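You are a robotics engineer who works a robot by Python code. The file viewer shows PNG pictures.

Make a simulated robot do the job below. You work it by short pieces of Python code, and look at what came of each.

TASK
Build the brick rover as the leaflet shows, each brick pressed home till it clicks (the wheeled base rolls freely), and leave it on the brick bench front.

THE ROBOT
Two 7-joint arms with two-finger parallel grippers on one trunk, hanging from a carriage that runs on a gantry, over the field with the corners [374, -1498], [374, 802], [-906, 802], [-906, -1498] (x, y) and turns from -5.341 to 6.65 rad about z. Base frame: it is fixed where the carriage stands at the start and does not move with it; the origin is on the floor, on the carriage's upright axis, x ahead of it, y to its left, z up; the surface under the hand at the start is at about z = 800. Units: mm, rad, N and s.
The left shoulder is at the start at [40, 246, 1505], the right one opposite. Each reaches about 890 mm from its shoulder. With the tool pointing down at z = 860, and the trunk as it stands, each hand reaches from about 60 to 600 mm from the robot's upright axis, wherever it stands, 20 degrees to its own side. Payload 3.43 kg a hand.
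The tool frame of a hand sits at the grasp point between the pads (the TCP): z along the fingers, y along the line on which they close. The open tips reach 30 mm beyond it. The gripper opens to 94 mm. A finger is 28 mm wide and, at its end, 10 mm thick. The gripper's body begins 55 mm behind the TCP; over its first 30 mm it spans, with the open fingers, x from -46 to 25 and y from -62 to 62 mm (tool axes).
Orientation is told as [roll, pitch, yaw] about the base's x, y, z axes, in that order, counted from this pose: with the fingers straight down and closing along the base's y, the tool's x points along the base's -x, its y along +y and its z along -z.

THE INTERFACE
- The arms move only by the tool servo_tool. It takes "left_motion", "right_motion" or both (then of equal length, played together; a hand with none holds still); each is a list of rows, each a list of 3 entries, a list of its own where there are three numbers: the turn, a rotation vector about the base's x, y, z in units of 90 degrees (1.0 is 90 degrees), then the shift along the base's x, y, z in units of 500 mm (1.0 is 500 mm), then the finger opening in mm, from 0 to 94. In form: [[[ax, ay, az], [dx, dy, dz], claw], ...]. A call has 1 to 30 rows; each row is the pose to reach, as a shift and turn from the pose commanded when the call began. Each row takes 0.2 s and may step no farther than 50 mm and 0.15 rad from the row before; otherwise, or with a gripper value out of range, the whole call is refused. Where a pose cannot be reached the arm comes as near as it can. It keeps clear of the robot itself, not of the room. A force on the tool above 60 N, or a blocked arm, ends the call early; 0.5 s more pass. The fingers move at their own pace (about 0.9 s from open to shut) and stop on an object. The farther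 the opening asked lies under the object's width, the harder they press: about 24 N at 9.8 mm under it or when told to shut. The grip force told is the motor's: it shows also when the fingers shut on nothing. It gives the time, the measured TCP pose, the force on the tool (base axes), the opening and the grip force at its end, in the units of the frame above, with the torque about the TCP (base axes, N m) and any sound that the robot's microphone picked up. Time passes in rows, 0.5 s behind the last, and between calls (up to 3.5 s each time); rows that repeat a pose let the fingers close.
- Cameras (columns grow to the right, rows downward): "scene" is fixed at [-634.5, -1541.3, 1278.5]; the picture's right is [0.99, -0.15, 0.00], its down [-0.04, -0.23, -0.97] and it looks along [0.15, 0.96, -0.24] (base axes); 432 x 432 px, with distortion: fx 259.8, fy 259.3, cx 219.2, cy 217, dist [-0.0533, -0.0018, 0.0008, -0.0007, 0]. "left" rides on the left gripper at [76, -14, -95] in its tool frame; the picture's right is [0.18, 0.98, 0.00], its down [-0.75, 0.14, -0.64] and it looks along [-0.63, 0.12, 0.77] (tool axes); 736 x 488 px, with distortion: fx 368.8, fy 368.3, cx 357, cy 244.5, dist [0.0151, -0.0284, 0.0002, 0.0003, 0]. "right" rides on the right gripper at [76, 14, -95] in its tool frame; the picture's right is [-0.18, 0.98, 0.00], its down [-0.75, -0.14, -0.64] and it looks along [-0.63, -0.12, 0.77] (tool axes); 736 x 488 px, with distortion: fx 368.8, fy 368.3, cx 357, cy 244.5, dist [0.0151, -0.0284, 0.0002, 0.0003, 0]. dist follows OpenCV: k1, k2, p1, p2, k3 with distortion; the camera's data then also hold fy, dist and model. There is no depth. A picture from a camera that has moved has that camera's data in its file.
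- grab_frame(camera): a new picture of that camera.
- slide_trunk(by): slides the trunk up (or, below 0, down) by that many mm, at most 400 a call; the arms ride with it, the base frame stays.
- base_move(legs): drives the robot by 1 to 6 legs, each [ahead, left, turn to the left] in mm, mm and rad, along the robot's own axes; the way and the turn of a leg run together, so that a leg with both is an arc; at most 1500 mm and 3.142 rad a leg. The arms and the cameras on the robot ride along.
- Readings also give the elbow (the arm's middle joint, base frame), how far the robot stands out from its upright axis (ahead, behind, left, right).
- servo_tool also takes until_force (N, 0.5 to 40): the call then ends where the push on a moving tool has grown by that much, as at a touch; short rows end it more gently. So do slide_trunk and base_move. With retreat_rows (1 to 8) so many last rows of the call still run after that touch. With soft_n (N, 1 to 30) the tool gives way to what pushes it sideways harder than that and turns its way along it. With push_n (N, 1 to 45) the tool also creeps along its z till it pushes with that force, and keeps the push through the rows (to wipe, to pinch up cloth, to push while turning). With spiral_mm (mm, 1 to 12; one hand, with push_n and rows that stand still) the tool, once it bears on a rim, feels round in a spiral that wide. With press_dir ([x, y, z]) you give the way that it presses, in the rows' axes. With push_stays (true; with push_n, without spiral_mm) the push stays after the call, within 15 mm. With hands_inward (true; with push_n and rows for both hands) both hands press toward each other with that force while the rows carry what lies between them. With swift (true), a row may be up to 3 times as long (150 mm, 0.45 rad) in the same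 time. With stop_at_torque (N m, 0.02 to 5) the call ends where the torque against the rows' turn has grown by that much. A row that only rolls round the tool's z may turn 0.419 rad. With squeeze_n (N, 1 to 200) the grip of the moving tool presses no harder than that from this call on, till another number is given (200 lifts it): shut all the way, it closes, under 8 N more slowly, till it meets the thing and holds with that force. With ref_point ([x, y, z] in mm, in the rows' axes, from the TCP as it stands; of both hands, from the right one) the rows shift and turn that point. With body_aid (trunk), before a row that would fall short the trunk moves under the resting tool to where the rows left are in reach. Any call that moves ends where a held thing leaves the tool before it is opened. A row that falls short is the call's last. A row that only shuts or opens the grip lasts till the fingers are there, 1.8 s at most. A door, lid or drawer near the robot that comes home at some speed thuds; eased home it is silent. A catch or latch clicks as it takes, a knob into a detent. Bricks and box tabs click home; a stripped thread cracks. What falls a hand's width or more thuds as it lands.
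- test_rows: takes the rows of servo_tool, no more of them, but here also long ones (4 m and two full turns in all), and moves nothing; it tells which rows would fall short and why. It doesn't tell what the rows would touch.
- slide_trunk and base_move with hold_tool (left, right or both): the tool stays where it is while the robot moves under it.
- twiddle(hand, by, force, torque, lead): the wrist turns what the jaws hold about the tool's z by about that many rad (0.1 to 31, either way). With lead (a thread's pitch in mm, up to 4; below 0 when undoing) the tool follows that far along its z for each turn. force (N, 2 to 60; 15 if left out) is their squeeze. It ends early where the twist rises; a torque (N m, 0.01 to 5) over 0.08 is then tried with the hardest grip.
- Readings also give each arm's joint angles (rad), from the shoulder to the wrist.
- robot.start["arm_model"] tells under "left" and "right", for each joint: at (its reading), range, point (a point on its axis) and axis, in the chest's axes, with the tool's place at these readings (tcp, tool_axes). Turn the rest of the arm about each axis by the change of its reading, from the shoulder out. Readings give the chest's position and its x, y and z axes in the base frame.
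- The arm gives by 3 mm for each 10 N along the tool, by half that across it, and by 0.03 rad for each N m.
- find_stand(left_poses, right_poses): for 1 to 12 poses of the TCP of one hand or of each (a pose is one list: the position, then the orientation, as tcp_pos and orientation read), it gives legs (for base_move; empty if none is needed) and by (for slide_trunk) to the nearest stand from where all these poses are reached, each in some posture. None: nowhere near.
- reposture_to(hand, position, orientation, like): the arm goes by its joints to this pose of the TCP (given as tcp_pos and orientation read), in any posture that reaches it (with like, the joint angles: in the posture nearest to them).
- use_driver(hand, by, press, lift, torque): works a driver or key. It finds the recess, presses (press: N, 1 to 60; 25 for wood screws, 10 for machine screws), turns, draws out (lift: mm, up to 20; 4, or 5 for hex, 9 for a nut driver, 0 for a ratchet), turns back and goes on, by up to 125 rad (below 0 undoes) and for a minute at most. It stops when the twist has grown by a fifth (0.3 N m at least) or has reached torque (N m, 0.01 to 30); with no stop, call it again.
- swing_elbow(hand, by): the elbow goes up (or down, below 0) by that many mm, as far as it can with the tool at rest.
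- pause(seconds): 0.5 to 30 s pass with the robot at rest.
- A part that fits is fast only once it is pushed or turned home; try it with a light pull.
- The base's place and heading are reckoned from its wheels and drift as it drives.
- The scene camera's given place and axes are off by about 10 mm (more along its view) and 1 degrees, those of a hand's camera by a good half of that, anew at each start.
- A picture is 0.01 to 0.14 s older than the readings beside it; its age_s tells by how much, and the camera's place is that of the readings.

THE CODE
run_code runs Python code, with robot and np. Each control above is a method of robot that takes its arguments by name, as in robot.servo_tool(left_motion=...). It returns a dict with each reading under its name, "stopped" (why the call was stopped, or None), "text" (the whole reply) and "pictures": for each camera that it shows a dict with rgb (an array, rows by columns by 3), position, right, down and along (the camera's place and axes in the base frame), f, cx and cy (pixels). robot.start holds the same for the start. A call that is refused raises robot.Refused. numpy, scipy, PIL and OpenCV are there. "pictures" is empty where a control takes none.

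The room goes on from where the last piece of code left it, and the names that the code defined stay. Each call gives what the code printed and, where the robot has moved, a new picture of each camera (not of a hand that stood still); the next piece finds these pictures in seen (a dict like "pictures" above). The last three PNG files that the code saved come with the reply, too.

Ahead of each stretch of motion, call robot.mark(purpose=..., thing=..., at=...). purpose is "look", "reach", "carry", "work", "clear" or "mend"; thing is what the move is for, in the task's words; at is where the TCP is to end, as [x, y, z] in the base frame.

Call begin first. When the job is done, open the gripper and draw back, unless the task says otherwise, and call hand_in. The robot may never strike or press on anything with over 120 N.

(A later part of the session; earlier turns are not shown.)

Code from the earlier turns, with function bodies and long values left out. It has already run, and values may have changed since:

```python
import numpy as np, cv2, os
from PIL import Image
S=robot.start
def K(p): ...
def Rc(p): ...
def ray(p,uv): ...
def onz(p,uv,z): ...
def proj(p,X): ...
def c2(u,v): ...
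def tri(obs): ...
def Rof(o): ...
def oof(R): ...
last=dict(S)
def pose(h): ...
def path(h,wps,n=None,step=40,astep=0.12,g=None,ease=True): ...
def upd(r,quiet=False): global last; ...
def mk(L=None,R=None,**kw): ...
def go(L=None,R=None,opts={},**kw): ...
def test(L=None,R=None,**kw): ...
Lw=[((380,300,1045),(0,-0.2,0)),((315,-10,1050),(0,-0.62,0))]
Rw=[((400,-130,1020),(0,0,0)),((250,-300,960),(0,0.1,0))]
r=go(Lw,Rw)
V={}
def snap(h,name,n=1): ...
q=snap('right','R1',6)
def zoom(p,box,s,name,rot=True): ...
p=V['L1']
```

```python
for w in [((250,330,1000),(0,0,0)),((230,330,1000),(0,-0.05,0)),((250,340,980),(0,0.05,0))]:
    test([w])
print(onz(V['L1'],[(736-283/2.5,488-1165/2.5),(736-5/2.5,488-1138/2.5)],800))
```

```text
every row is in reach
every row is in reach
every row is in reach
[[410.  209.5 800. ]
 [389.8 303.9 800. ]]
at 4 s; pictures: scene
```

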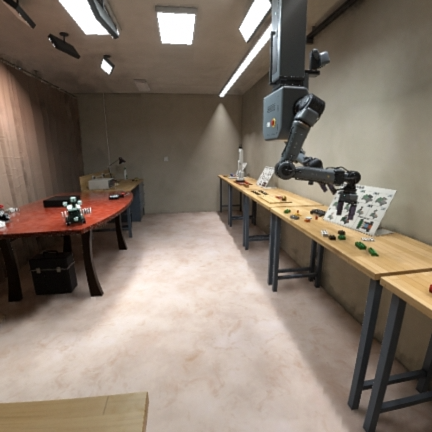

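```python
print(onz(V['R1'],[(396,118),(210,178),(370,275),(396,18),(530,0)],819))
w=[((225,250,1000),(0,0.05,0))]
test(w)
robot.mark(purpose="look",thing="wheeled base and bricks",at=[225,250,1000])
r=go(w)
def snap(h,name,n=4):
    ps=[]
    for i in range(n):
        q=robot.grab_frame(camera=h); ps.append(q['pictures'][h])
    p=dict(ps[-1]); p['rgb']=np.mean([x['rgb'].astype(np.float32) for x in ps],0).round().astype(np.uint8)
    p['hand']=h
    if h!='scene':
        p['tcp'],p['ori']=pose(h); p['w']=last[h+'_grip_width']
    V[name]=p; return p
for nm,h,t,o in (('L1','left',[311.9,-9.3,1048.4],[0.007,-0.617,0.002]),('R1','right',[250.8,-299.4,962.1],[0.002,0.096,0.004])):
    V[nm].update(hand=h,tcp=np.array(t),ori=np.array(o),w=94.1)
p=snap('left','L2')
zoom(p,(0,130,736,488),2.5,'a.png')
```

```text
[[ 254.5 -276.4  819. ]
 [ 273.4 -413.5  819. ]
 [ 381.6 -314.   819. ]
 [ 199.2 -269.7  819. ]
 [ 203.5 -196.   819. ]]
every row is in reach
t 6.6 stopped None
  left [228.6, 250.8, 1002.2] [-0.005, 0.047, -0.003] F [1.0, -0.1, 0.4] T [0.01, 0.03, 0.02] w 94.1 0.2
  right [250.9, -299.5, 962.2] [0.001, 0.096, 0.004] F [-0.7, 0.0, 0.0] T [0.0, -0.04, 0.0] w 94.2 0.1
  > left joints allow a turn about the tool's z of: [1.745, -3.665]
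at 7 s; pictures: scene, left, a.png
```

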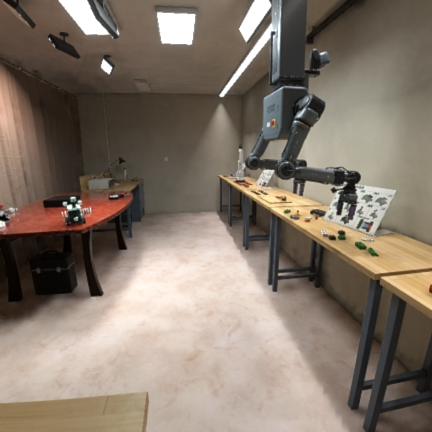

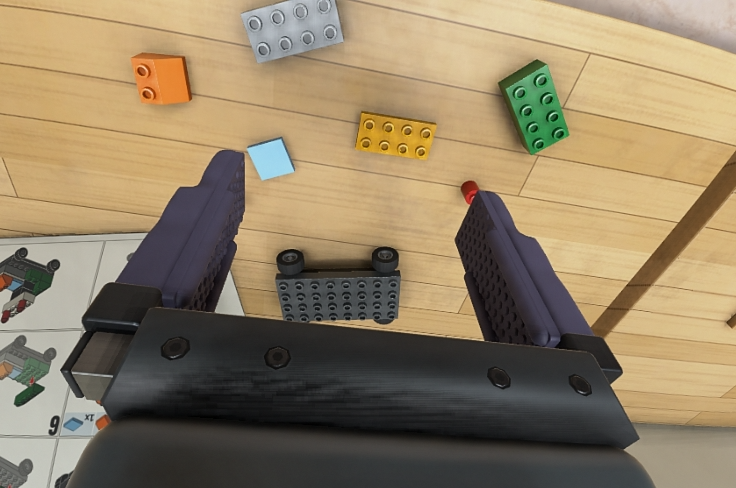

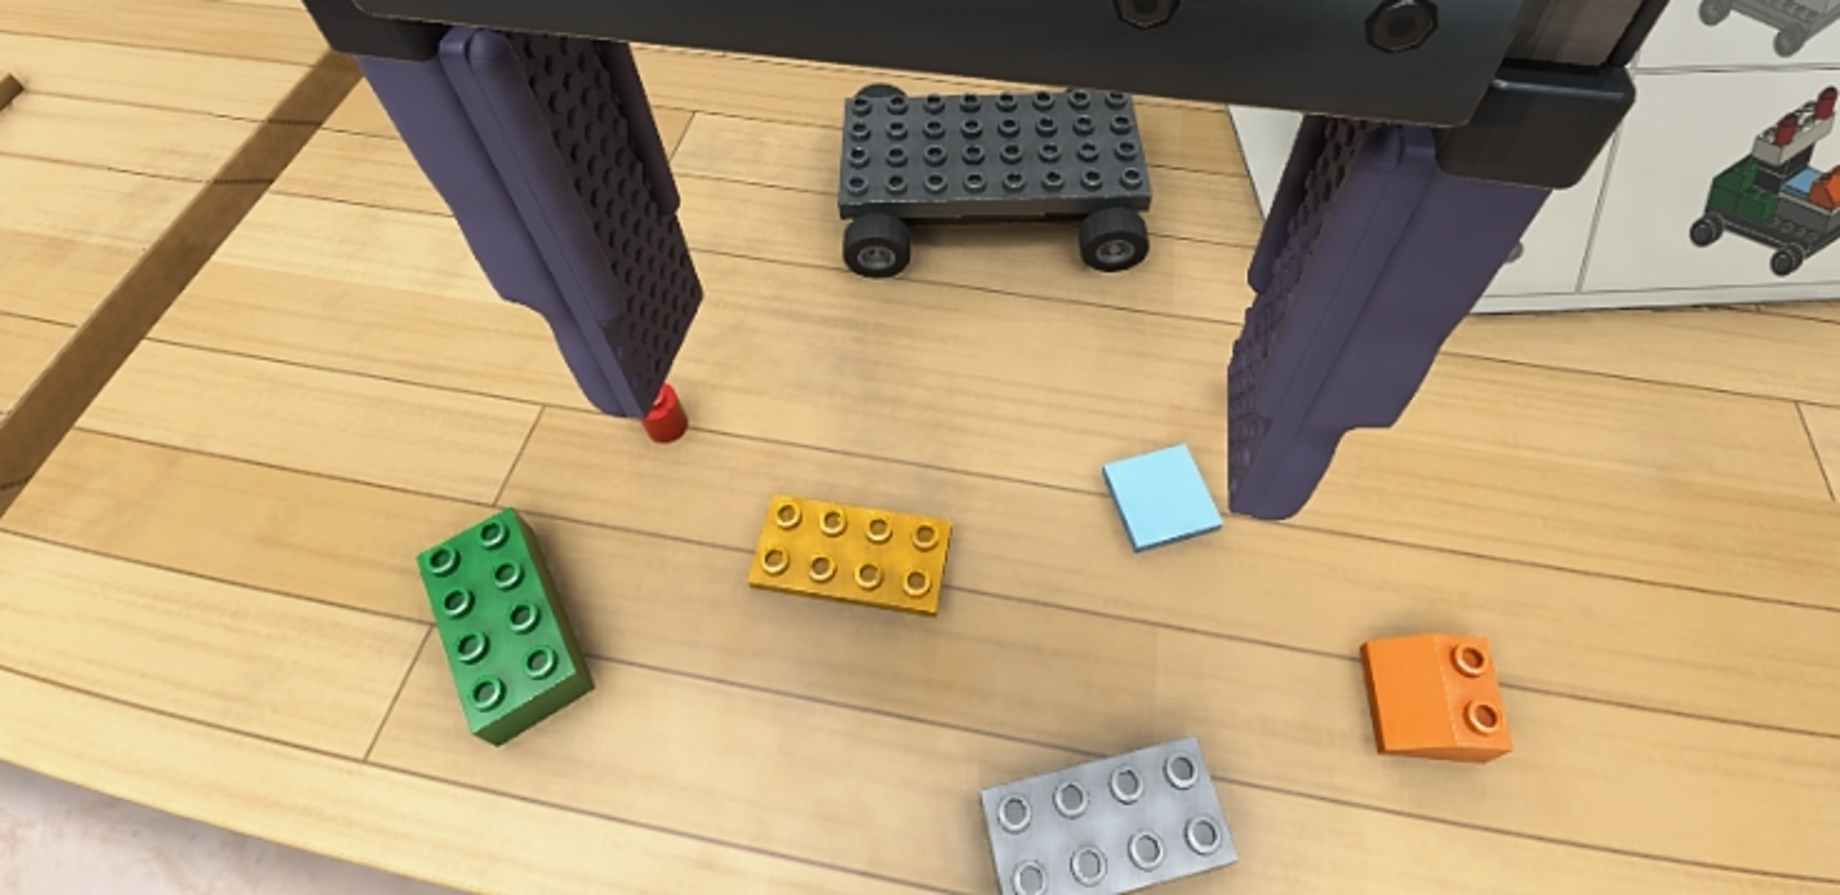

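```python
def Z(x,y,box=(0,0),s=2.5): return (735-((x+0.5)/s+box[0]-0.5),487-((y+0.5)/s+box[1]-0.5))
b2=(0,130)
pts=[]
for a,b in [((323,1037),(1131,175)),((397,950),(1117,96)),((112,936),(860,100)),((8,1013),(856,180))]:
    X,e=tri([(V['L1'],Z(*a)),(V['L2'],Z(*b,b2))]);print(X,e);pts.append(X)
pts=np.array(pts)
print(np.linalg.norm(pts[0]-pts[3])/7,np.linalg.norm(pts[1]-pts[2])/7,np.linalg.norm(pts[0]-pts[1])/3)
p=V['L2']
for n,uv,z in [('yel',[(788,511),(925,533),(775,558),(917,580)],810),('grey',[(1013,810),(1181,769),(1203,834)],823),('green',[(493,531),(541,661),(442,558),(486,692)],823),('tile',[(1103,466),(1186,445),(1222,523),(1136,546)],806.4),('red',[(665,420)],800),('orange',[(1470,657),(1483,716)],823)]:
    X=onz(p,[Z(*a,b2) for a in uv],z);print(n,X,np.linalg.norm(X-X[0],axis=1))
zoom(p,(320,150,480,250),9,'a.png')
zoom(V['L1'],(0,355,190,480),8,'b.png')
```

```text
[430.6 210.6 829.1] [4.3, 4.3]
[478.2 219.5 829.3] [5.0, 5.0]
[457.4 330.7 826.2] [3.9, 3.9]
[408.5 320.4 827.9] [4.0, 4.0]
16.001032422822057 16.174926566044512 16.140390744718413
yel [[269.1 311.1 810. ]
 [269.8 265.1 810. ]
 [253.  310.7 810. ]
 [254.2 264.6 810. ]] [ 0.  46.  16.1 48.9]
grey [[194.9 226.5 823. ]
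 [212.5 183.6 823. ]
 [198.2 177.5 823. ]] [ 0.  46.4 49.1]
green [[241.2 396.2 823. ]
 [207.6 364.4 823. ]
 [230.3 407.6 823. ]
 [196.9 376.  823. ]] [ 0.  46.3 15.7 48.7]
tile [[306.  209.6 806.4]
 [319.3 181.6 806.4]
 [292.4 169.1 806.4]
 [279.3 196.7 806.4]] [ 0.  31.  42.7 29.6]
red [[298.8 367.8 800. ]] [0.]
orange [[256.5 102.8 823. ]
 [240.6 101.6 823. ]] [ 0.  15.9]
at 7 s; pictures: a.png, b.png
```

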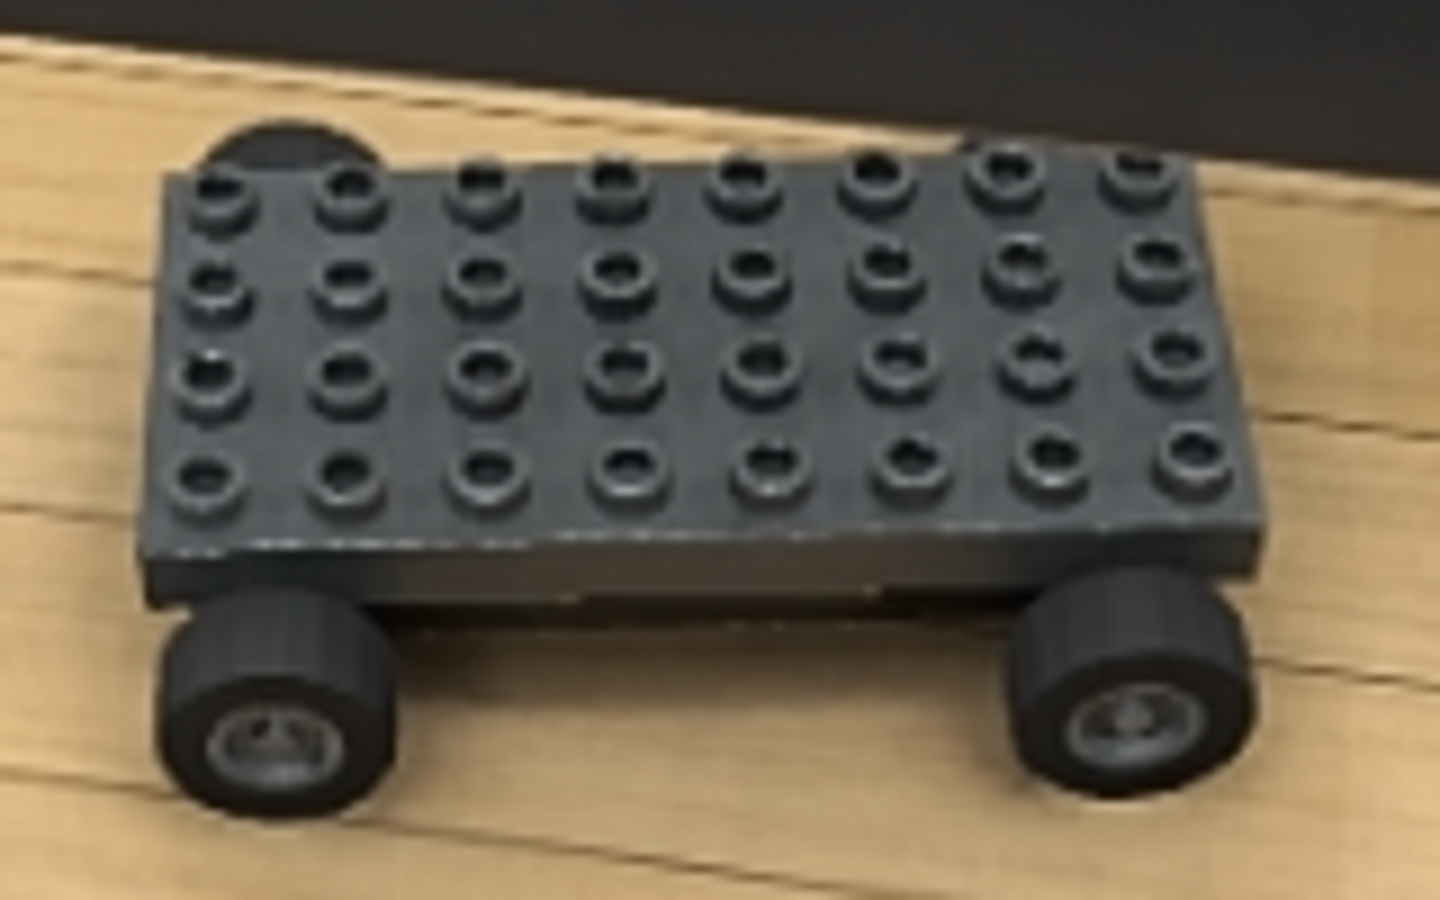

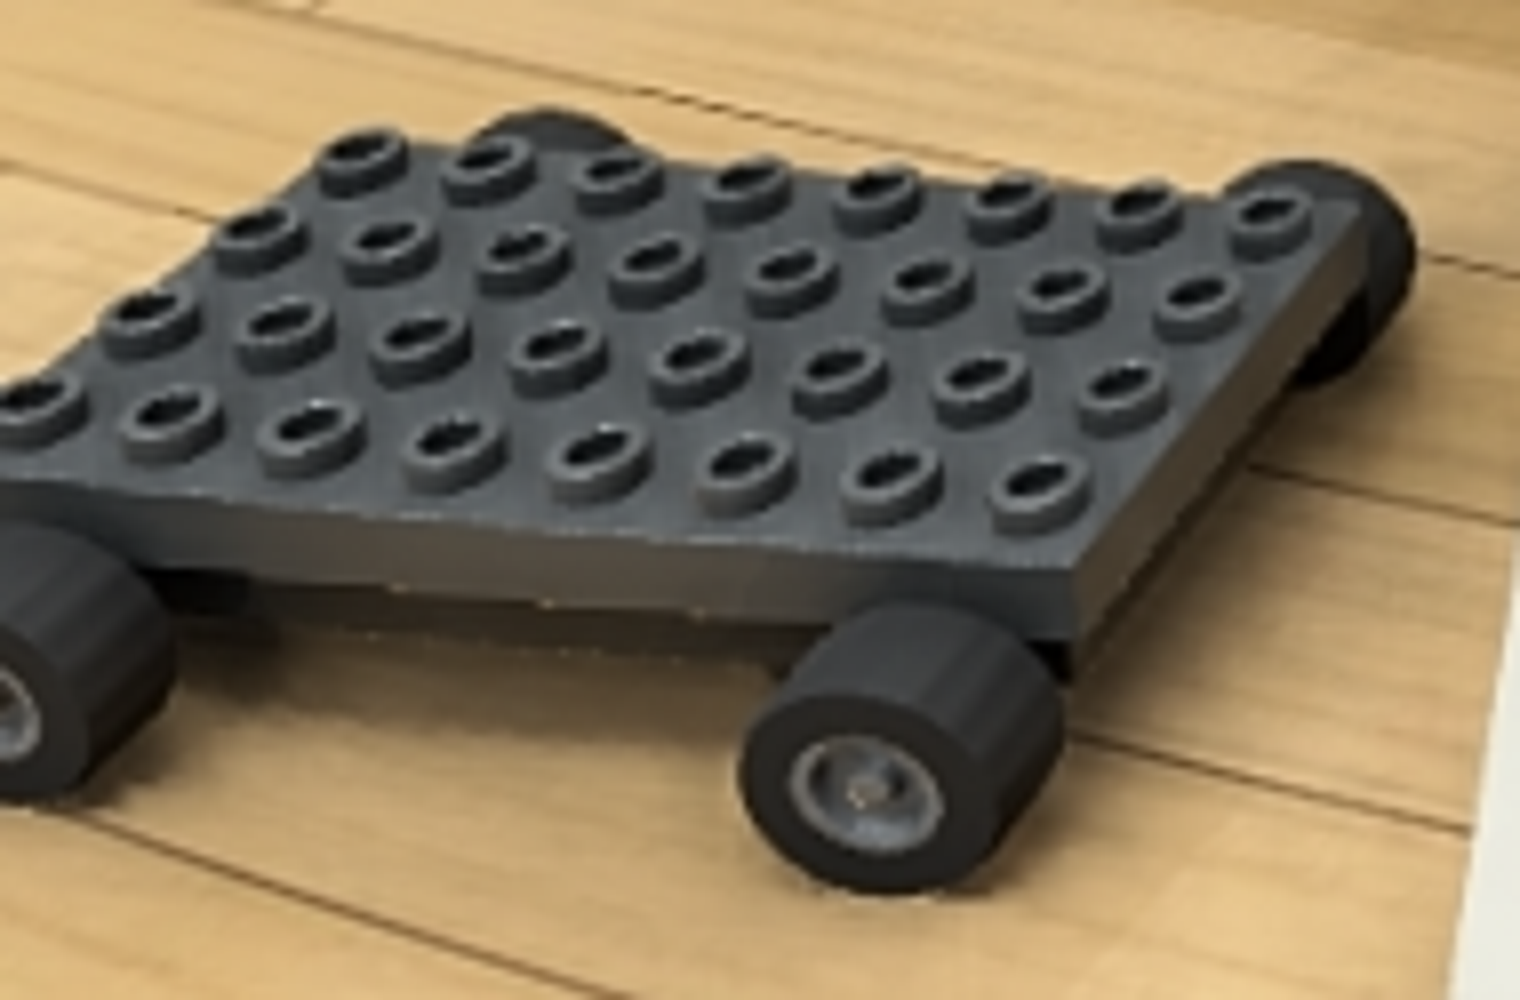

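```python
lib=r'''
import numpy as np, cv2
from scipy.spatial.transform import Rotation as Rot
from PIL import Image
G=dict(cl=0.1,sr=4.8,sh=3.4,hr=3.1,H=19.2,P=6.4,lip=3.4,deck=9.6)
CAL={'left':np.zeros(6),'right':np.zeros(6)}
def T(x,y,z,yaw=0,rx=0,ry=0):
    M=np.eye(4);M[:3,:3]=Rot.from_euler('xyz',[rx,ry,yaw]).as_matrix();M[:3,3]=[x,y,z];return M
def T6(v):
    M=np.eye(4);M[:3,:3]=Rot.from_rotvec(v[3:6]).as_matrix();M[:3,3]=v[:3];return M
def camT0(p):
    M=np.array([p['right'],p['down'],p['along']],float).T
    U,_,Vt=np.linalg.svd(M);A=np.eye(4);A[:3,:3]=U@Vt;A[:3,3]=p['position'];return A
def camT(p,cal=None):
    return camT0(p)@T6(CAL[p['hand']] if cal is None else cal)
def pc(p,X):
    z=np.maximum(X[...,2],1);x=X[...,0]/z;y=X[...,1]/z;r2=np.minimum(x*x+y*y,2.2);k1,k2,p1,p2,_=p['dist']
    f=1+k1*r2+k2*r2*r2
    return np.stack([p['f']*(x*f+2*p1*x*y+p2*(r2+2*x*x))+p['cx'],p['fy']*(y*f+p1*(r2+2*y*y)+2*p2*x*y)+p['cy']],-1)
def ap(M,X): return np.asarray(X,float)@M[:3,:3].T+M[:3,3]
def prism(prof,y0,y1):
    # convex profile in x,z (counter-clockwise seen from -y), faces as (pts,normal)
    F=[]
    F.append((np.array([(x,y0,z) for x,z in prof]),np.array([0,-1.,0])))
    F.append((np.array([(x,y1,z) for x,z in prof]),np.array([0,1.,0])))
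    for i in range(len(prof)):
        a,b=prof[i],prof[(i+1)%len(prof)]
        n=np.array([b[1]-a[1],0,a[0]-b[0]],float)
        F.append((np.array([(a[0],y0,a[1]),(b[0],y0,b[1]),(b[0],y1,b[1]),(a[0],y1,a[1])]),n/np.linalg.norm(n)))
    return F
def box(x0,x1,y0,y1,z0,z1): return prism([(x0,z0),(x1,z0),(x1,z1),(x0,z1)],y0,y1)
NS=24
ANG=np.arange(NS+1)*2*np.pi/NS; CS=np.c_[np.cos(ANG),np.sin(ANG)]
def part(kind):
    """origin: middle of the underside (base: middle of deck top). nx along x. slopes fall toward +x"""
    c=G['cl'];t,nx,ny=kind
    h=G['P'] if t in('plate','tile') else G['H']
    X=nx*8-c;Y=ny*8-c
    st=[((i-(nx-1)/2)*16,(j-(ny-1)/2)*16,h) for i in range(nx) for j in range(ny)]
    if t=='tile': st=[]
    if t=='slope':
        F=prism([(-X,0),(X,0),(X,G['lip']),(0,h),(-X,h)],-Y,Y); st=[s for s in st if s[0]<0]
    elif t=='base':
        F=box(-X,X,-Y,Y,-G['deck'],0); st=[(s[0],s[1],0) for s in st]
    elif t=='round':
        P=CS*X;F=[(np.c_[P[:-1],np.full(NS,h)],np.array([0,0,1.]))]
        for i in range(0,NS):
            m=P[i]+P[i+1]
            F.append((np.array([(*P[i],0),(*P[i+1],0),(*P[i+1],h),(*P[i],h)]),np.r_[m/np.linalg.norm(m),0]))
    else: F=box(-X,X,-Y,Y,0,h)
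    return F,np.array(st).reshape(-1,3)
def dens(P):
    if len(P)>6: return P
    Q=np.roll(P,-1,0);t=np.arange(3)[None,:,None]/3
    return (P[:,None]*(1-t)+Q[:,None]*t).reshape(-1,3)
def polys(p,objs):
    """objs: list of (name,kind,T camera<-object), drawn in order"""
    out=[]
    for name,kind,M in objs:
        F,st=part(kind); o=-M[:3,:3].T@M[:3,3]
        for i,(P,n) in enumerate(F):
            if (o-P[0])@n>0: out.append(((name,'f',i if kind[0]!='round' else (i+2)//3),pc(p,ap(M,dens(P)))))
        if len(st):
            st=st[np.argsort(-np.linalg.norm(st-o,axis=1))]
            def ring(r,z): return pc(p,ap(M,st[:,None,:]+np.c_[CS*r,np.full(NS+1,z)][None]))
            B=ring(G['sr'],0);Tp=ring(G['sr'],G['sh']);Hh=ring(G['hr'],G['sh']);Hb=ring(G['hr'],0)
            for k,s in enumerate(st):
                for j in range(0,NS,3):
                    vis=[i for i in range(j,j+3) if (o[:2]-s[:2]-CS[i]*G['sr'])@(CS[i]+CS[i+1])>0]
                    if vis:
                        a,b=vis[0],vis[-1]+2
                        out.append(((name,'s',j//3),np.r_[B[k,a:b],Tp[k,a:b][::-1]]))
                out.append(((name,'t',0),Tp[k,:-1]))
                cen=Hh[k,:-1].mean(0)
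                for j in range(0,NS,4): out.append(((name,'h',j//4),np.r_[Hh[k,j:j+5],cen[None]]))
                ar,I=cv2.intersectConvexConvex((Hh[k,:-1]-cen).astype(np.float32),(Hb[k,:-1]-cen).astype(np.float32))
                if ar>0.3 and I is not None: out.append(((name,'b',0),I.reshape(-1,2)+cen))
    return out
SS=4
def raster(PL,roi,ids):
    x0,y0,x1,y1=roi
    L=np.zeros(((y1-y0)*SS,(x1-x0)*SS),np.uint8)
    for lab,P in PL:
        if lab not in ids: ids[lab]=min(len(ids)+1,255)
        Q=np.round((((P-[x0,y0])+0.5)*SS-0.5)*16).astype(np.int32)
        cv2.fillPoly(L,[Q],int(ids[lab]),8,4)
    return L
MOUNT={}
def mount(h):
    s=1 if h=='left' else -1
    M=np.eye(4);A=np.array([[s*0.1835,0.983,0],[-0.7543,s*0.1408,-0.6413],[-0.6304,s*0.1177,0.7673]]).T
    U,_,Vt=np.linalg.svd(A);M[:3,:3]=U@Vt;M[:3,3]=[76,-14*s,-95];return M
def toolT(p): return camT0(p)@np.linalg.inv(mount(p['hand']))
def fmask(p,grow=3):
    M=np.linalg.inv(mount(p['hand'])@T6(CAL[p['hand']]))
    m=np.zeros((488,736),np.uint8);w=p['w']/2
    for s in(-1,1):
        for secs in (((30,11,9),(12,13,11)),((12,13,11),(5,14,17)),((5,14,17),(-45,15,24))):
            P=np.array([(a*hx,s*(w+b*th),z) for z,hx,th in secs for a in(-1,1) for b in(0,1)])
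            cv2.fillConvexPoly(m,cv2.convexHull(pc(p,ap(M,P)).round().astype(np.int32)),1)
    pl=[(0,300),(150,305),(736,355)] if p['hand']=='left' else [(0,348),(736,262)]
    cv2.fillPoly(m,[np.array(pl+[(736,488),(0,488)],np.int32)],1)
    return cv2.dilate(m,np.ones((2*grow+1,2*grow+1),np.uint8))
BLUR={'left':0.55,'right':1.0}
def fit(p,fun,x0,steps,prior=None,its=(2.0,1.0,0,0,0,0),extra=None,only=None,verbose=True,margin=4):
    """fun(x)-> objs in the camera frame"""
    x=np.array(x0,float);x0=x.copy();steps=np.array(steps,float)
    fm=fmask(p)
    if extra is not None: fm=fm|extra
    I0=p['rgb'].astype(np.float32)
    for ex in its:
        PL=polys(p,fun(x));sel=[(l,P) for l,P in PL if only is None or l[0] in only]
        A=np.concatenate([P for _,P in sel]);mg=int(margin+2*ex)
        roi=(max(int(A[:,0].min())-mg-4,0),max(int(A[:,1].min())-mg-4,0),min(int(A[:,0].max())+mg+5,736),min(int(A[:,1].max())+mg+5,488))
        a,b,c,d=roi;sz=(c-a,d-b)
        ids={};L=raster(PL,roi,ids)
        own=np.zeros(256,np.uint8)
        for l,k in ids.items():
            if only is None or l[0] in only: own[k]=1
        W=cv2.dilate(cv2.resize(own[L],sz,interpolation=cv2.INTER_NEAREST),np.ones((2*mg+1,2*mg+1),np.uint8))*(1-fm[b:d,a:c])
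        Wf=W.astype(np.float32);m=W>0
        def nb(J,s):
            n=cv2.GaussianBlur(Wf,(0,0),s)+1e-4
            return cv2.GaussianBlur(J*Wf[...,None],(0,0),s).reshape(J.shape)/n[...,None]
        def bp(J):
            if ex: J=nb(J,ex)
            return (J-0.92*nb(J,2.5+2*ex))[m]
        def dn(J): return cv2.GaussianBlur(cv2.resize(J,sz,interpolation=cv2.INTER_AREA),(0,0),BLUR[p['hand']]).reshape(sz[1],sz[0],-1)
        n=len(ids)+1
        yy,xx=np.indices(L.shape);idx=((yy//SS)*sz[0]+xx//SS)*n+L
        cov=(np.bincount(idx.ravel(),minlength=sz[0]*sz[1]*n).reshape(sz[1],sz[0],n)/SS**2).astype(np.float32)
        cov=cv2.GaussianBlur(cov,(0,0),BLUR[p['hand']])
        Y=bp(I0[b:d,a:c]);Am=bp(cov)
        cw=cov[m];mean=(cw.T@I0[b:d,a:c][m]+1e-3*128)/(cw.sum(0)[:,None]+1e-3)
        C=mean+np.linalg.solve(Am.T@Am+0.3*np.eye(n),Am.T@(Y-Am@mean))
        lut=np.zeros((256,3),np.float32);lut[:n]=C;lut[n:]=C.mean(0)
        res=Y-Am@C
        J=[]
        for i in range(len(x)):
            e=np.zeros(len(x));e[i]=steps[i]*(1+ex)
            J.append((bp(dn(lut[raster(polys(p,fun(x+e)),roi,dict(ids))]))-bp(dn(lut[raster(polys(p,fun(x-e)),roi,dict(ids))]))).ravel()/(2*e[i]))
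        J=np.array(J).T.astype(float)
        rn=np.linalg.norm(res,axis=1);sc=max(np.percentile(rn,85),3)*1.5
        w=np.repeat(1/(1+(rn/sc)**2),3);sig=np.sqrt(np.mean(w*res.ravel()**2))*5
        H=(J*w[:,None]).T@J/sig**2;g=(J*w[:,None]).T@res.ravel()/sig**2
        H0=H.copy()
        if prior is not None:
            Pm=np.diag(1/np.array(prior,float)**2);H=H+Pm;g=g+Pm@(x0-x)
        dx=np.linalg.solve(H+1e-9*np.eye(len(x)),g);x=x+dx*1.15
    sd=np.sqrt(np.diag(np.linalg.inv(H+1e-9*np.eye(len(x)))))
    fit.H=H0;fit.rms=float(np.sqrt(np.mean(res**2)));fit.r2=1-float(np.mean(res**2)/np.var(Y,axis=0).mean())
    if verbose: print('fit',np.array2string(x,precision=3),'sd',np.array2string(sd,precision=3),'last',np.array2string(dx,precision=2),'rms %.1f r2 %.2f'%(fit.rms,fit.r2))
    return x
def show(p,objs,name='a.png',box=None,size=1100,pad=20,both=False):
    PL=polys(p,objs);A=np.concatenate([P for _,P in PL])
    if box is None: box=(max(int(A[:,0].min())-pad,0),max(int(A[:,1].min())-pad,0),min(int(A[:,0].max())+pad,736),min(int(A[:,1].max())+pad,488))
    a,b,c,d=box;s=size/max(c-a,d-b)
    im=cv2.resize(p['rgb'][b:d,a:c],None,fx=s,fy=s,interpolation=cv2.INTER_CUBIC)
    im=(255*(im/255.)**0.8).astype(np.uint8);raw=im.copy()
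    L=np.zeros(im.shape[:2],np.uint8);ids={}
    for lab,P in PL:
        l=(lab[0],lab[1],lab[2] if lab[1]=='f' else 0) if lab[1]!='b' else (lab[0],'h',0)
        ids.setdefault(l,len(ids)+1)
        cv2.fillPoly(L,[np.round((((P-[a,b])+0.5)*s-0.5)*16).astype(np.int32)],ids[l],8,4)
    e=(L!=np.roll(L,1,0))|(L!=np.roll(L,1,1));im[e]=(255,0,255)
    im=im[::-1,::-1]
    if both: im=np.concatenate([im,raw[::-1,::-1]],1)
    Image.fromarray(np.ascontiguousarray(im)).save(name)
'''
open('lib.py','w').write(lib);exec(lib)
import time
inv=np.linalg.inv
BASE=('base',8,4)
def fit6(p,name,kind,M,prior=(20,20,20,.1,.1,.1),**kw):
    C=inv(camT(p))
    x=fit(p,lambda x:[(name,kind,C@M@T6(x))],np.zeros(6),[.25,.25,.4,.012,.012,.008],prior=prior,**kw)
    return M@T6(x)
def rep(M): return np.array2string(M[:3,3],precision=2)+' rpy(deg) '+np.array2string(Rot.from_matrix(M[:3,:3]).as_euler('xyz',degrees=True),precision=2)
t0=time.time()
p=V['L2']
X=onz(p,[Z(*a,b2) for a in [(1131,175),(1117,96),(860,100),(856,180)]],829);print(X,X.mean(0))
M=fit6(p,'base',BASE,T(*X.mean(0)[:2],825.6,np.radians(101)));print(rep(M),time.time()-t0)
MB2=M
show(p,[('base',BASE,inv(camT(p))@M)])
p=V['L1']
X=onz(p,[Z(*a) for a in [(323,1037),(397,950),(112,936),(8,1013)]],829);print(X,X.mean(0))
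M=fit6(p,'base',BASE,T(*X.mean(0)[:2],825.6,np.radians(101)));print(rep(M),time.time()-t0)
MB1=M
show(p,[('base',BASE,inv(camT(p))@M)],'b.png')
print(rep(toolT(V['L2'])),rep(toolT(V['R1'])))
```

```text
[[424.6 210.8 829. ]
 [471.  219.6 829. ]
 [448.5 328.7 829. ]
 [402.1 319.1 829. ]] [436.6 269.5 829. ]
fit [-0.085 -0.885 -1.55   0.009  0.013  0.012] sd [0.037 0.086 0.088 0.002 0.002 0.002] last [-0.02 -0.2  -0.1  -0.   -0.    0.  ] rms 12.6 r2 0.59
[437.44 269.62 824.05] rpy(deg) [  0.54   0.75 101.7 ] 3.0242230892181396
[[436.7 213.7 829. ]
 [486.2 223.5 829. ]
 [460.1 330.9 829. ]
 [412.8 322.7 829. ]] [449.  272.7 829. ]
fit [-1.017  1.397  1.174 -0.001  0.005  0.006] sd [0.06  0.067 0.062 0.001 0.001 0.001] last [-0.05  0.08  0.08  0.    0.   -0.  ] rms 14.3 r2 0.61
[447.78 271.45 826.77] rpy(deg) [ -0.04   0.26 101.35] 6.685916423797607
[ 228.04  250.15 1000.47] rpy(deg) [-179.56   -2.66  179.82] [ 250.31 -298.77  962.25] rpy(deg) [ 179.95   -5.49 -179.78]
at 7 s; pictures: a.png, b.png
```

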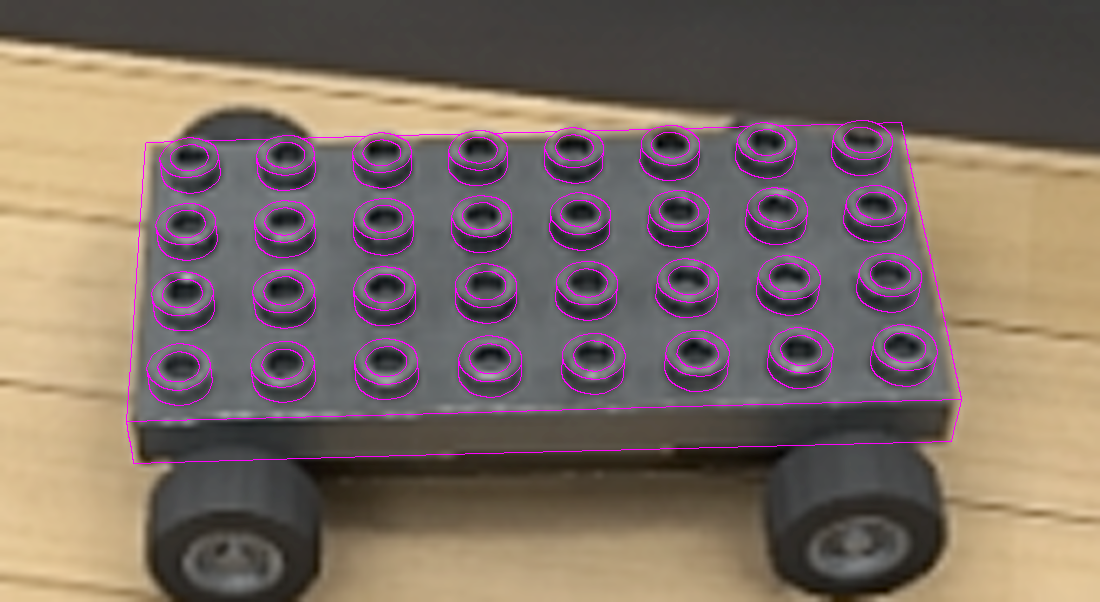

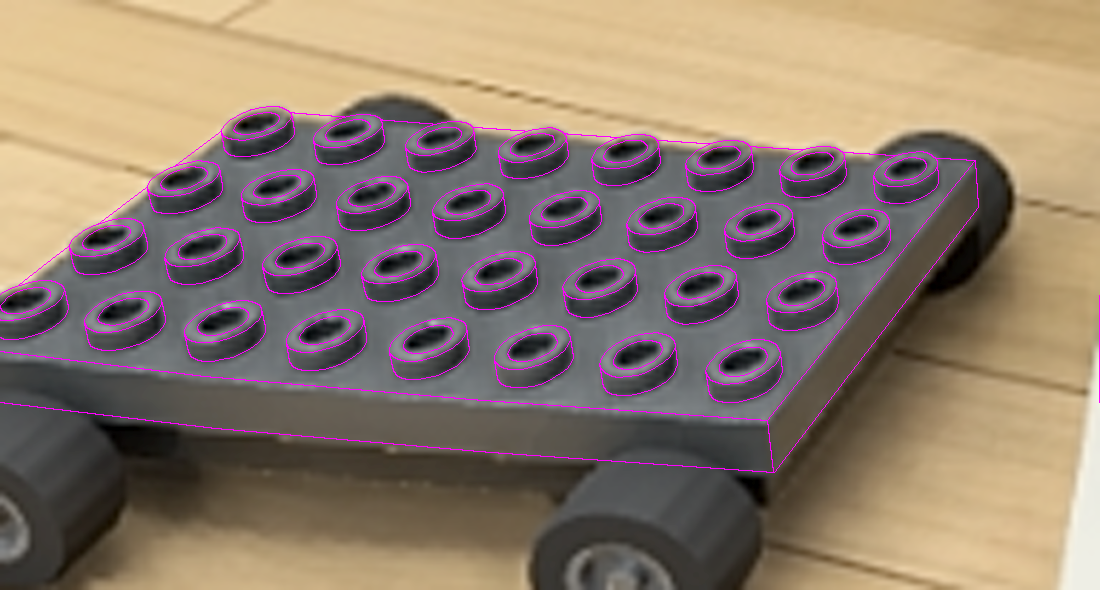

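```python
for i in range(3):
    q=robot.grab_frame(camera='left');pp=q['pictures']['left'];print(pp['position'],np.array2string(np.array(pp['along']),precision=4),pp['age_s'])
print(q['text'],q.keys())
print(r['pictures']['left']['position'] if 'left' in r['pictures'] else r['pictures'].keys(), V['L2']['position'])
print(r['text'])
def fitG(p,name,kind,M,keys,prior6=(20,20,20,.1,.1,.1)):
    C=inv(camT(p));g0=dict(G)
    def f(x):
        for k,v in zip(keys,x[6:]): G[k]=g0[k]+v
        return [(name,kind,C@M@T6(x[:6]))]
    x=fit(p,f,np.zeros(6+len(keys)),[.25,.25,.4,.012,.012,.008]+[.2]*len(keys),prior=list(prior6)+[1]*len(keys),its=(1.5,0.7,0,0,0,0,0,0),verbose=False)
    out={k:round(g0[k]+v,2) for k,v in zip(keys,x[6:])};G.update(g0)
    print(name,rep(M@T6(x[:6])),out,'r2 %.2f'%fit.r2)
    return M@T6(x[:6])
fitG(V['L2'],'base',BASE,MB2,['cl','sr','sh','hr','deck'])
fitG(V['L1'],'base',BASE,MB1,['cl','sr','sh','hr','deck'])
B24=('brick',2,4);P24=('plate',2,4);B22=('brick',2,2)
Mg=fitG(V['L2'],'green',B24,T(219,386,800,np.radians(43.5-90)),['cl','sr','sh','hr','H'])
My=fitG(V['L2'],'yel',P24,T(261.5,288,803,0),['cl','sr','sh','hr','P'])
show(V['L2'],[('g',B24,inv(camT(V['L2']))@Mg)],both=True,size=800)
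```

```text
[ 156.5  237.1 1099. ] [ 0.5944  0.11   -0.7966] 0.037
[ 156.5  237.1 1099. ] [ 0.5944  0.11   -0.7966] 0.037
[ 156.5  237.1 1099. ] [ 0.5944  0.11   -0.7966] 0.037
taken dict_keys(['stopped', 'text', 'taken', 'pictures'])
dict_keys([]) [ 156.5  237.1 1099. ]
t: 6.6
left_tcp_pos: [228.6, 250.8, 1002.2]
left_orientation: [-0.005, 0.047, -0.003]
left_wrist_force: [1.0, -0.1, 0.4]
left_ft_torque: [0.01, 0.03, 0.02]
left_grip_width: 94.1
left_grip_force: 0.2
left_joint angles: [-0.595, 0.017, -0.019, 2.21, 0.131, -1.662, -0.106]
left_elbow: [-125.0, 248.1, 1208.1]
right_tcp_pos: [250.9, -299.5, 962.2]
right_orientation: [0.001, 0.096, 0.004]
right_wrist_force: [-0.7, 0.0, 0.0]
right_ft_torque: [0.0, -0.04, 0.0]
right_grip_width: 94.2
right_grip_force: 0.1
right_joint angles: [-0.468, -0.051, 0.152, 2.023, 0.108, -1.651, -0.271]
right_elbow: [-87.2, -233.5, 1189.0]
left joints allow a turn about the tool's z of: [1.745, -3.665]
trunk travel left (down, up): [-738.0, 43.0]
robot x, y, heading: [-0.7, 5.3, -0.001]
stands out: [320.0, 188.0, 313.0, 362.0]
chest position: [0.6, 1.1, 1504.3]
chest axes: [[1.0, 0.0, 0.0001], [0.0, 1.0, -0.0001], [-0.0001, 0.0001, 1.0]]
base [438.45 269.71 822.75] rpy(deg) [  0.15   0.8  101.67] {'cl': np.float64(0.41), 'sr': np.float64(4.44), 'sh': np.float64(3.82), 'hr': np.float64(2.91), 'deck': np.float64(14.33)} r2 0.67
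base [446.85 270.42 827.44] rpy(deg) [ -0.     0.47 101.21] {'cl': np.float64(1.8), 'sr': np.float64(4.66), 'sh': np.float64(3.85), 'hr': np.float64(2.74), 'deck': np.float64(8.17)} r2 0.69
green [219.12 387.09 800.19] rpy(deg) [ -3.49  -1.76 -45.89] {'cl': np.float64(0.76), 'sr': np.float64(4.56), 'sh': np.float64(3.38), 'hr': np.float64(3.03), 'H': np.float64(16.73)} r2 0.68
yel [263.01 288.68 795.84] rpy(deg) [-3.52  0.39  0.31] {'cl': np.float64(0.45), 'sr': np.float64(4.47), 'sh': np.float64(3.97), 'hr': np.float64(3.04), 'P': np.float64(4.91)} r2 0.76
at 7 s; pictures: a.png
```

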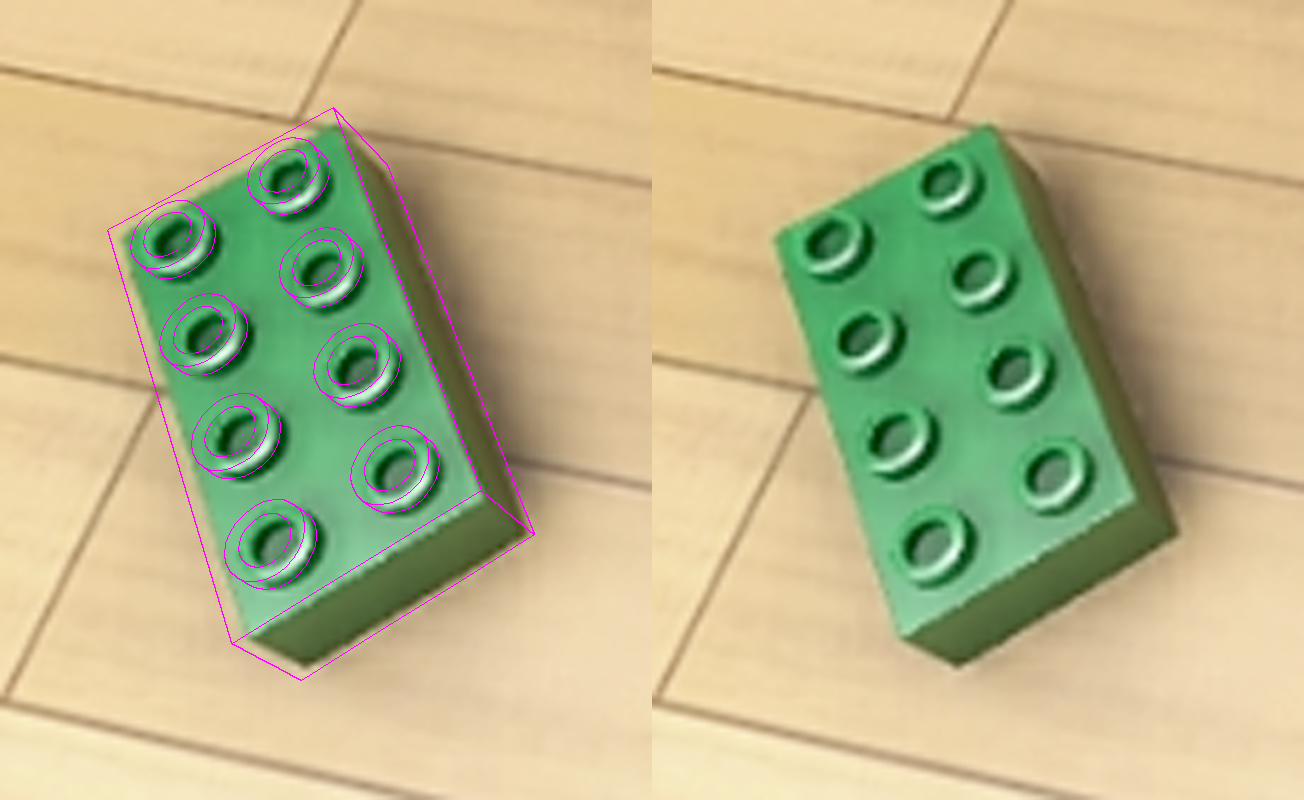

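```python
Bt=onz(V['L2'],[Z(1475,312,b2),Z(1838,303,b2)],798);print(Bt)
def plane(p,a,b):
    d=ray(p,[a,b]);n=np.cross(*d);n/=np.linalg.norm(n);return n,n@p['position']
n1,d1=plane(V['L2'],Z(1228,108,b2),Z(1265,215,b2));n2,d2=plane(V['L1'],Z(543,655),Z(452,1218))
for z in(800,900,1000,1075):
    print(z,np.linalg.solve(np.array([n1[:2],n2[:2]]),[d1-n1[2]*z,d2-n2[2]*z]))
yb=np.radians(-78.5)
test([((438,280,895),(0,0,yb))])
for h in('left','right'):
  for q in ([275,-20,850,0,0,0],[323,-20,860,0,0,0],[227,-20,880,0,0,0],[283,-20,985,0,0,0]):
    print(h,q,robot.find_stand(**{h+'_poses':[q]})['text'].replace('\n',' '))
```

```text
[[404.2  68.2 798. ]
 [435.8 -80.8 798. ]]
800 [402.8 141. ]
900 [623.9 245.1]
1000 [845.1 349.1]
1075 [1011.   427.2]
every row is in reach
left [275, -20, 850, 0, 0, 0] legs: [] by: -100.0
left [323, -20, 860, 0, 0, 0] legs: [] by: -100.0
left [227, -20, 880, 0, 0, 0] legs: [] by: 0.0
left [283, -20, 985, 0, 0, 0] legs: [] by: 0.0
right [275, -20, 850, 0, 0, 0] legs: [] by: 0.0
right [323, -20, 860, 0, 0, 0] legs: [] by: -100.0
right [227, -20, 880, 0, 0, 0] legs: [] by: 0.0
right [283, -20, 985, 0, 0, 0] legs: [] by: 0.0
at 7 s; pictures: scene
```

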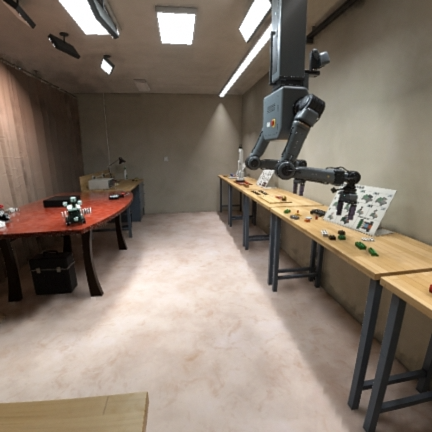

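```python
nl=np.cross(Bt[1]-Bt[0],np.array([616,-232,1074])-Bt[0]);nl/=np.linalg.norm(nl);dl=nl@Bt[0]
for z in(800,900,1000,1075):
    print(z,np.linalg.solve(np.array([nl[:2],n2[:2]]),[dl-nl[2]*z,d2-n2[2]*z]))
test([((438,280,895),(0,0,yb)),((438,280,842),(0,0,yb))])
for h in('left','right'):
  for q in ([275,-20,842],[323,-20,860],[227,-20,880],[283,-20,985]):
    w=[((290,100 if h=='left' else -140,950),(0,0,0)),(q,(0,0,0))]
    print(h,q,robot.test_rows(**{h+'_motion':path(h,w)})['text'])
```

```text
800 [391.2 134.7]
900 [442.7 145.1]
1000 [494.2 155.6]
1075 [532.8 163.4]
every row is in reach
left [275, -20, 842] every row is in reach
left [323, -20, 860] every row is in reach
left [227, -20, 880] every row is in reach
left [283, -20, 985] every row is in reach
right [275, -20, 842] every row is in reach
right [323, -20, 860] every row is in reach
right [227, -20, 880] every row is in reach
right [283, -20, 985] every row is in reach
at 7 s; pictures: scene
```

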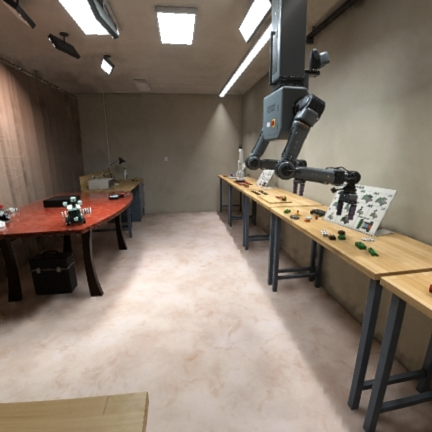

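```python
robot.mark(purpose="reach",thing="wheeled base",at=[440,270,842])
r=go([((439,272,890),(0,0,yb))])
p=snap('left','L3')
print(rep(toolT(p)))
M=fit6(p,'base',BASE,T(441,270,824,np.radians(101.5)),its=(4,3,2,1,0,0,0));print(rep(M));MB3=M
show(p,[('base',BASE,inv(camT(p))@M)])
```

```text
t 10.0 stopped None
  left [437.4, 271.6, 888.4] [0.001, -0.001, -1.367] F [-0.4, 0.3, 0.5] T [0.02, -0.01, 0.01] w 94.1 0.1
  right [250.5, -299.4, 962.0] [0.001, 0.096, 0.004] F [0.2, -0.3, 0.3] T [0.02, 0.0, -0.01] w 94.2 0.1
  > left joints allow a turn about the tool's z of: [4.189, -2.793]
[436.73 273.59 888.15] rpy(deg) [179.96  -0.04 101.66]
fit [-0.496  0.424  2.516  0.049 -0.006 -0.024] sd [0.116 0.064 0.211 0.006 0.004 0.002] last [-0.05 -0.01 -0.05 -0.   -0.    0.  ] rms 13.1 r2 0.02
[440.68 269.43 826.52] rpy(deg) [  2.81  -0.3  100.12]
at 10 s; pictures: scene, left, a.png
```

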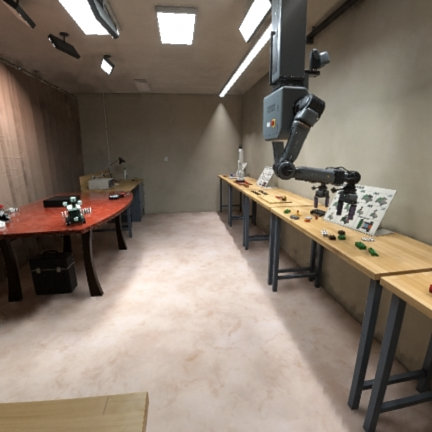

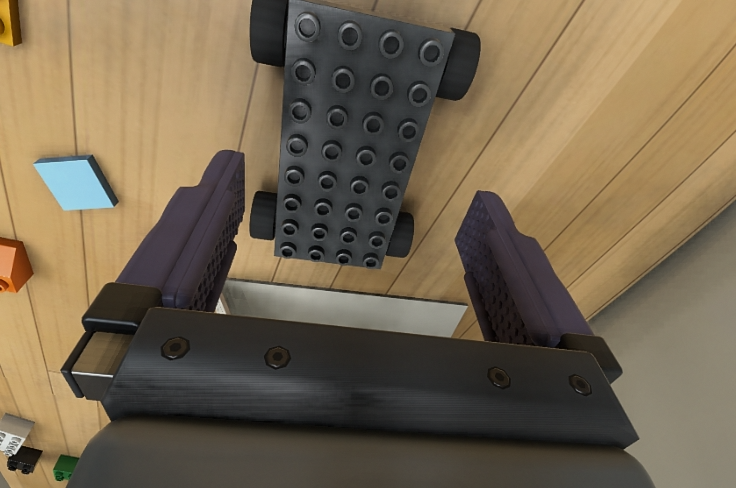

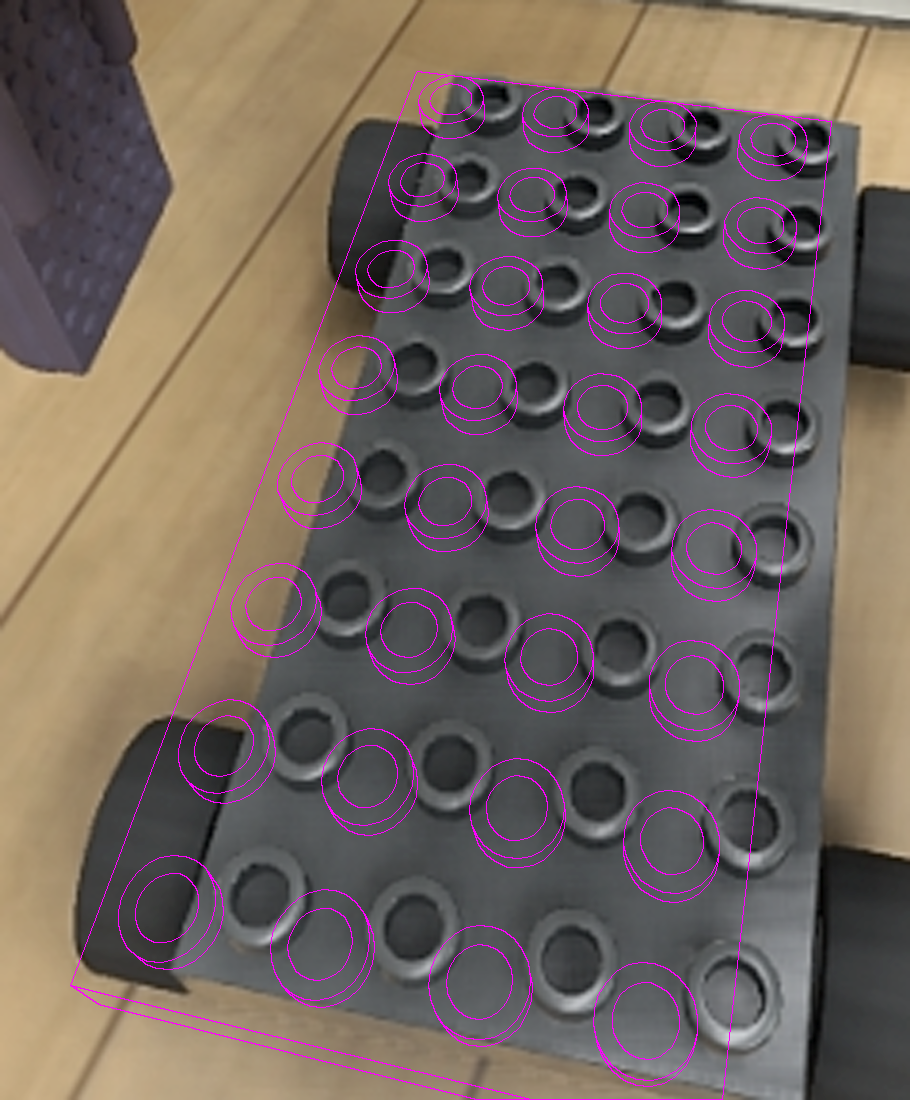

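```python
p=V['L3']
X=onz(p,[(307,27),(431,52),(289,250),(371,258)],827);print(X,X.mean(0))
M=fit6(p,'base',BASE,T(*X.mean(0)[:2],823.5,np.radians(101.5)),its=(3,2,1,0,0,0));print(rep(M));MB3=M
fitG(p,'base',BASE,MB3,['cl','sr','sh','hr'])
show(p,[('base',BASE,inv(camT(p))@M)])
show(p,[('base',BASE,inv(camT(p))@M)],'b.png',box=(280,0,400,135),both=True,size=900)
```

```text
[[400.3 314.4 827. ]
 [446.9 324.4 827. ]
 [423.4 206.4 827. ]
 [468.2 218.2 827. ]] [434.7 265.9 827. ]
fit [-1.593  0.068 -0.074  0.02  -0.001  0.001] sd [0.019 0.009 0.038 0.001 0.001 0.   ] last [-0.12 -0.   -0.13 -0.   -0.   -0.  ] rms 9.9 r2 0.51
[434.97 264.28 823.43] rpy(deg) [  1.14  -0.06 101.57]
base [434.9  264.29 822.76] rpy(deg) [  0.97   0.02 101.57] {'cl': np.float64(0.28), 'sr': np.float64(4.56), 'sh': np.float64(4.05), 'hr': np.float64(3.03)} r2 0.58
at 10 s; pictures: a.png, b.png
```

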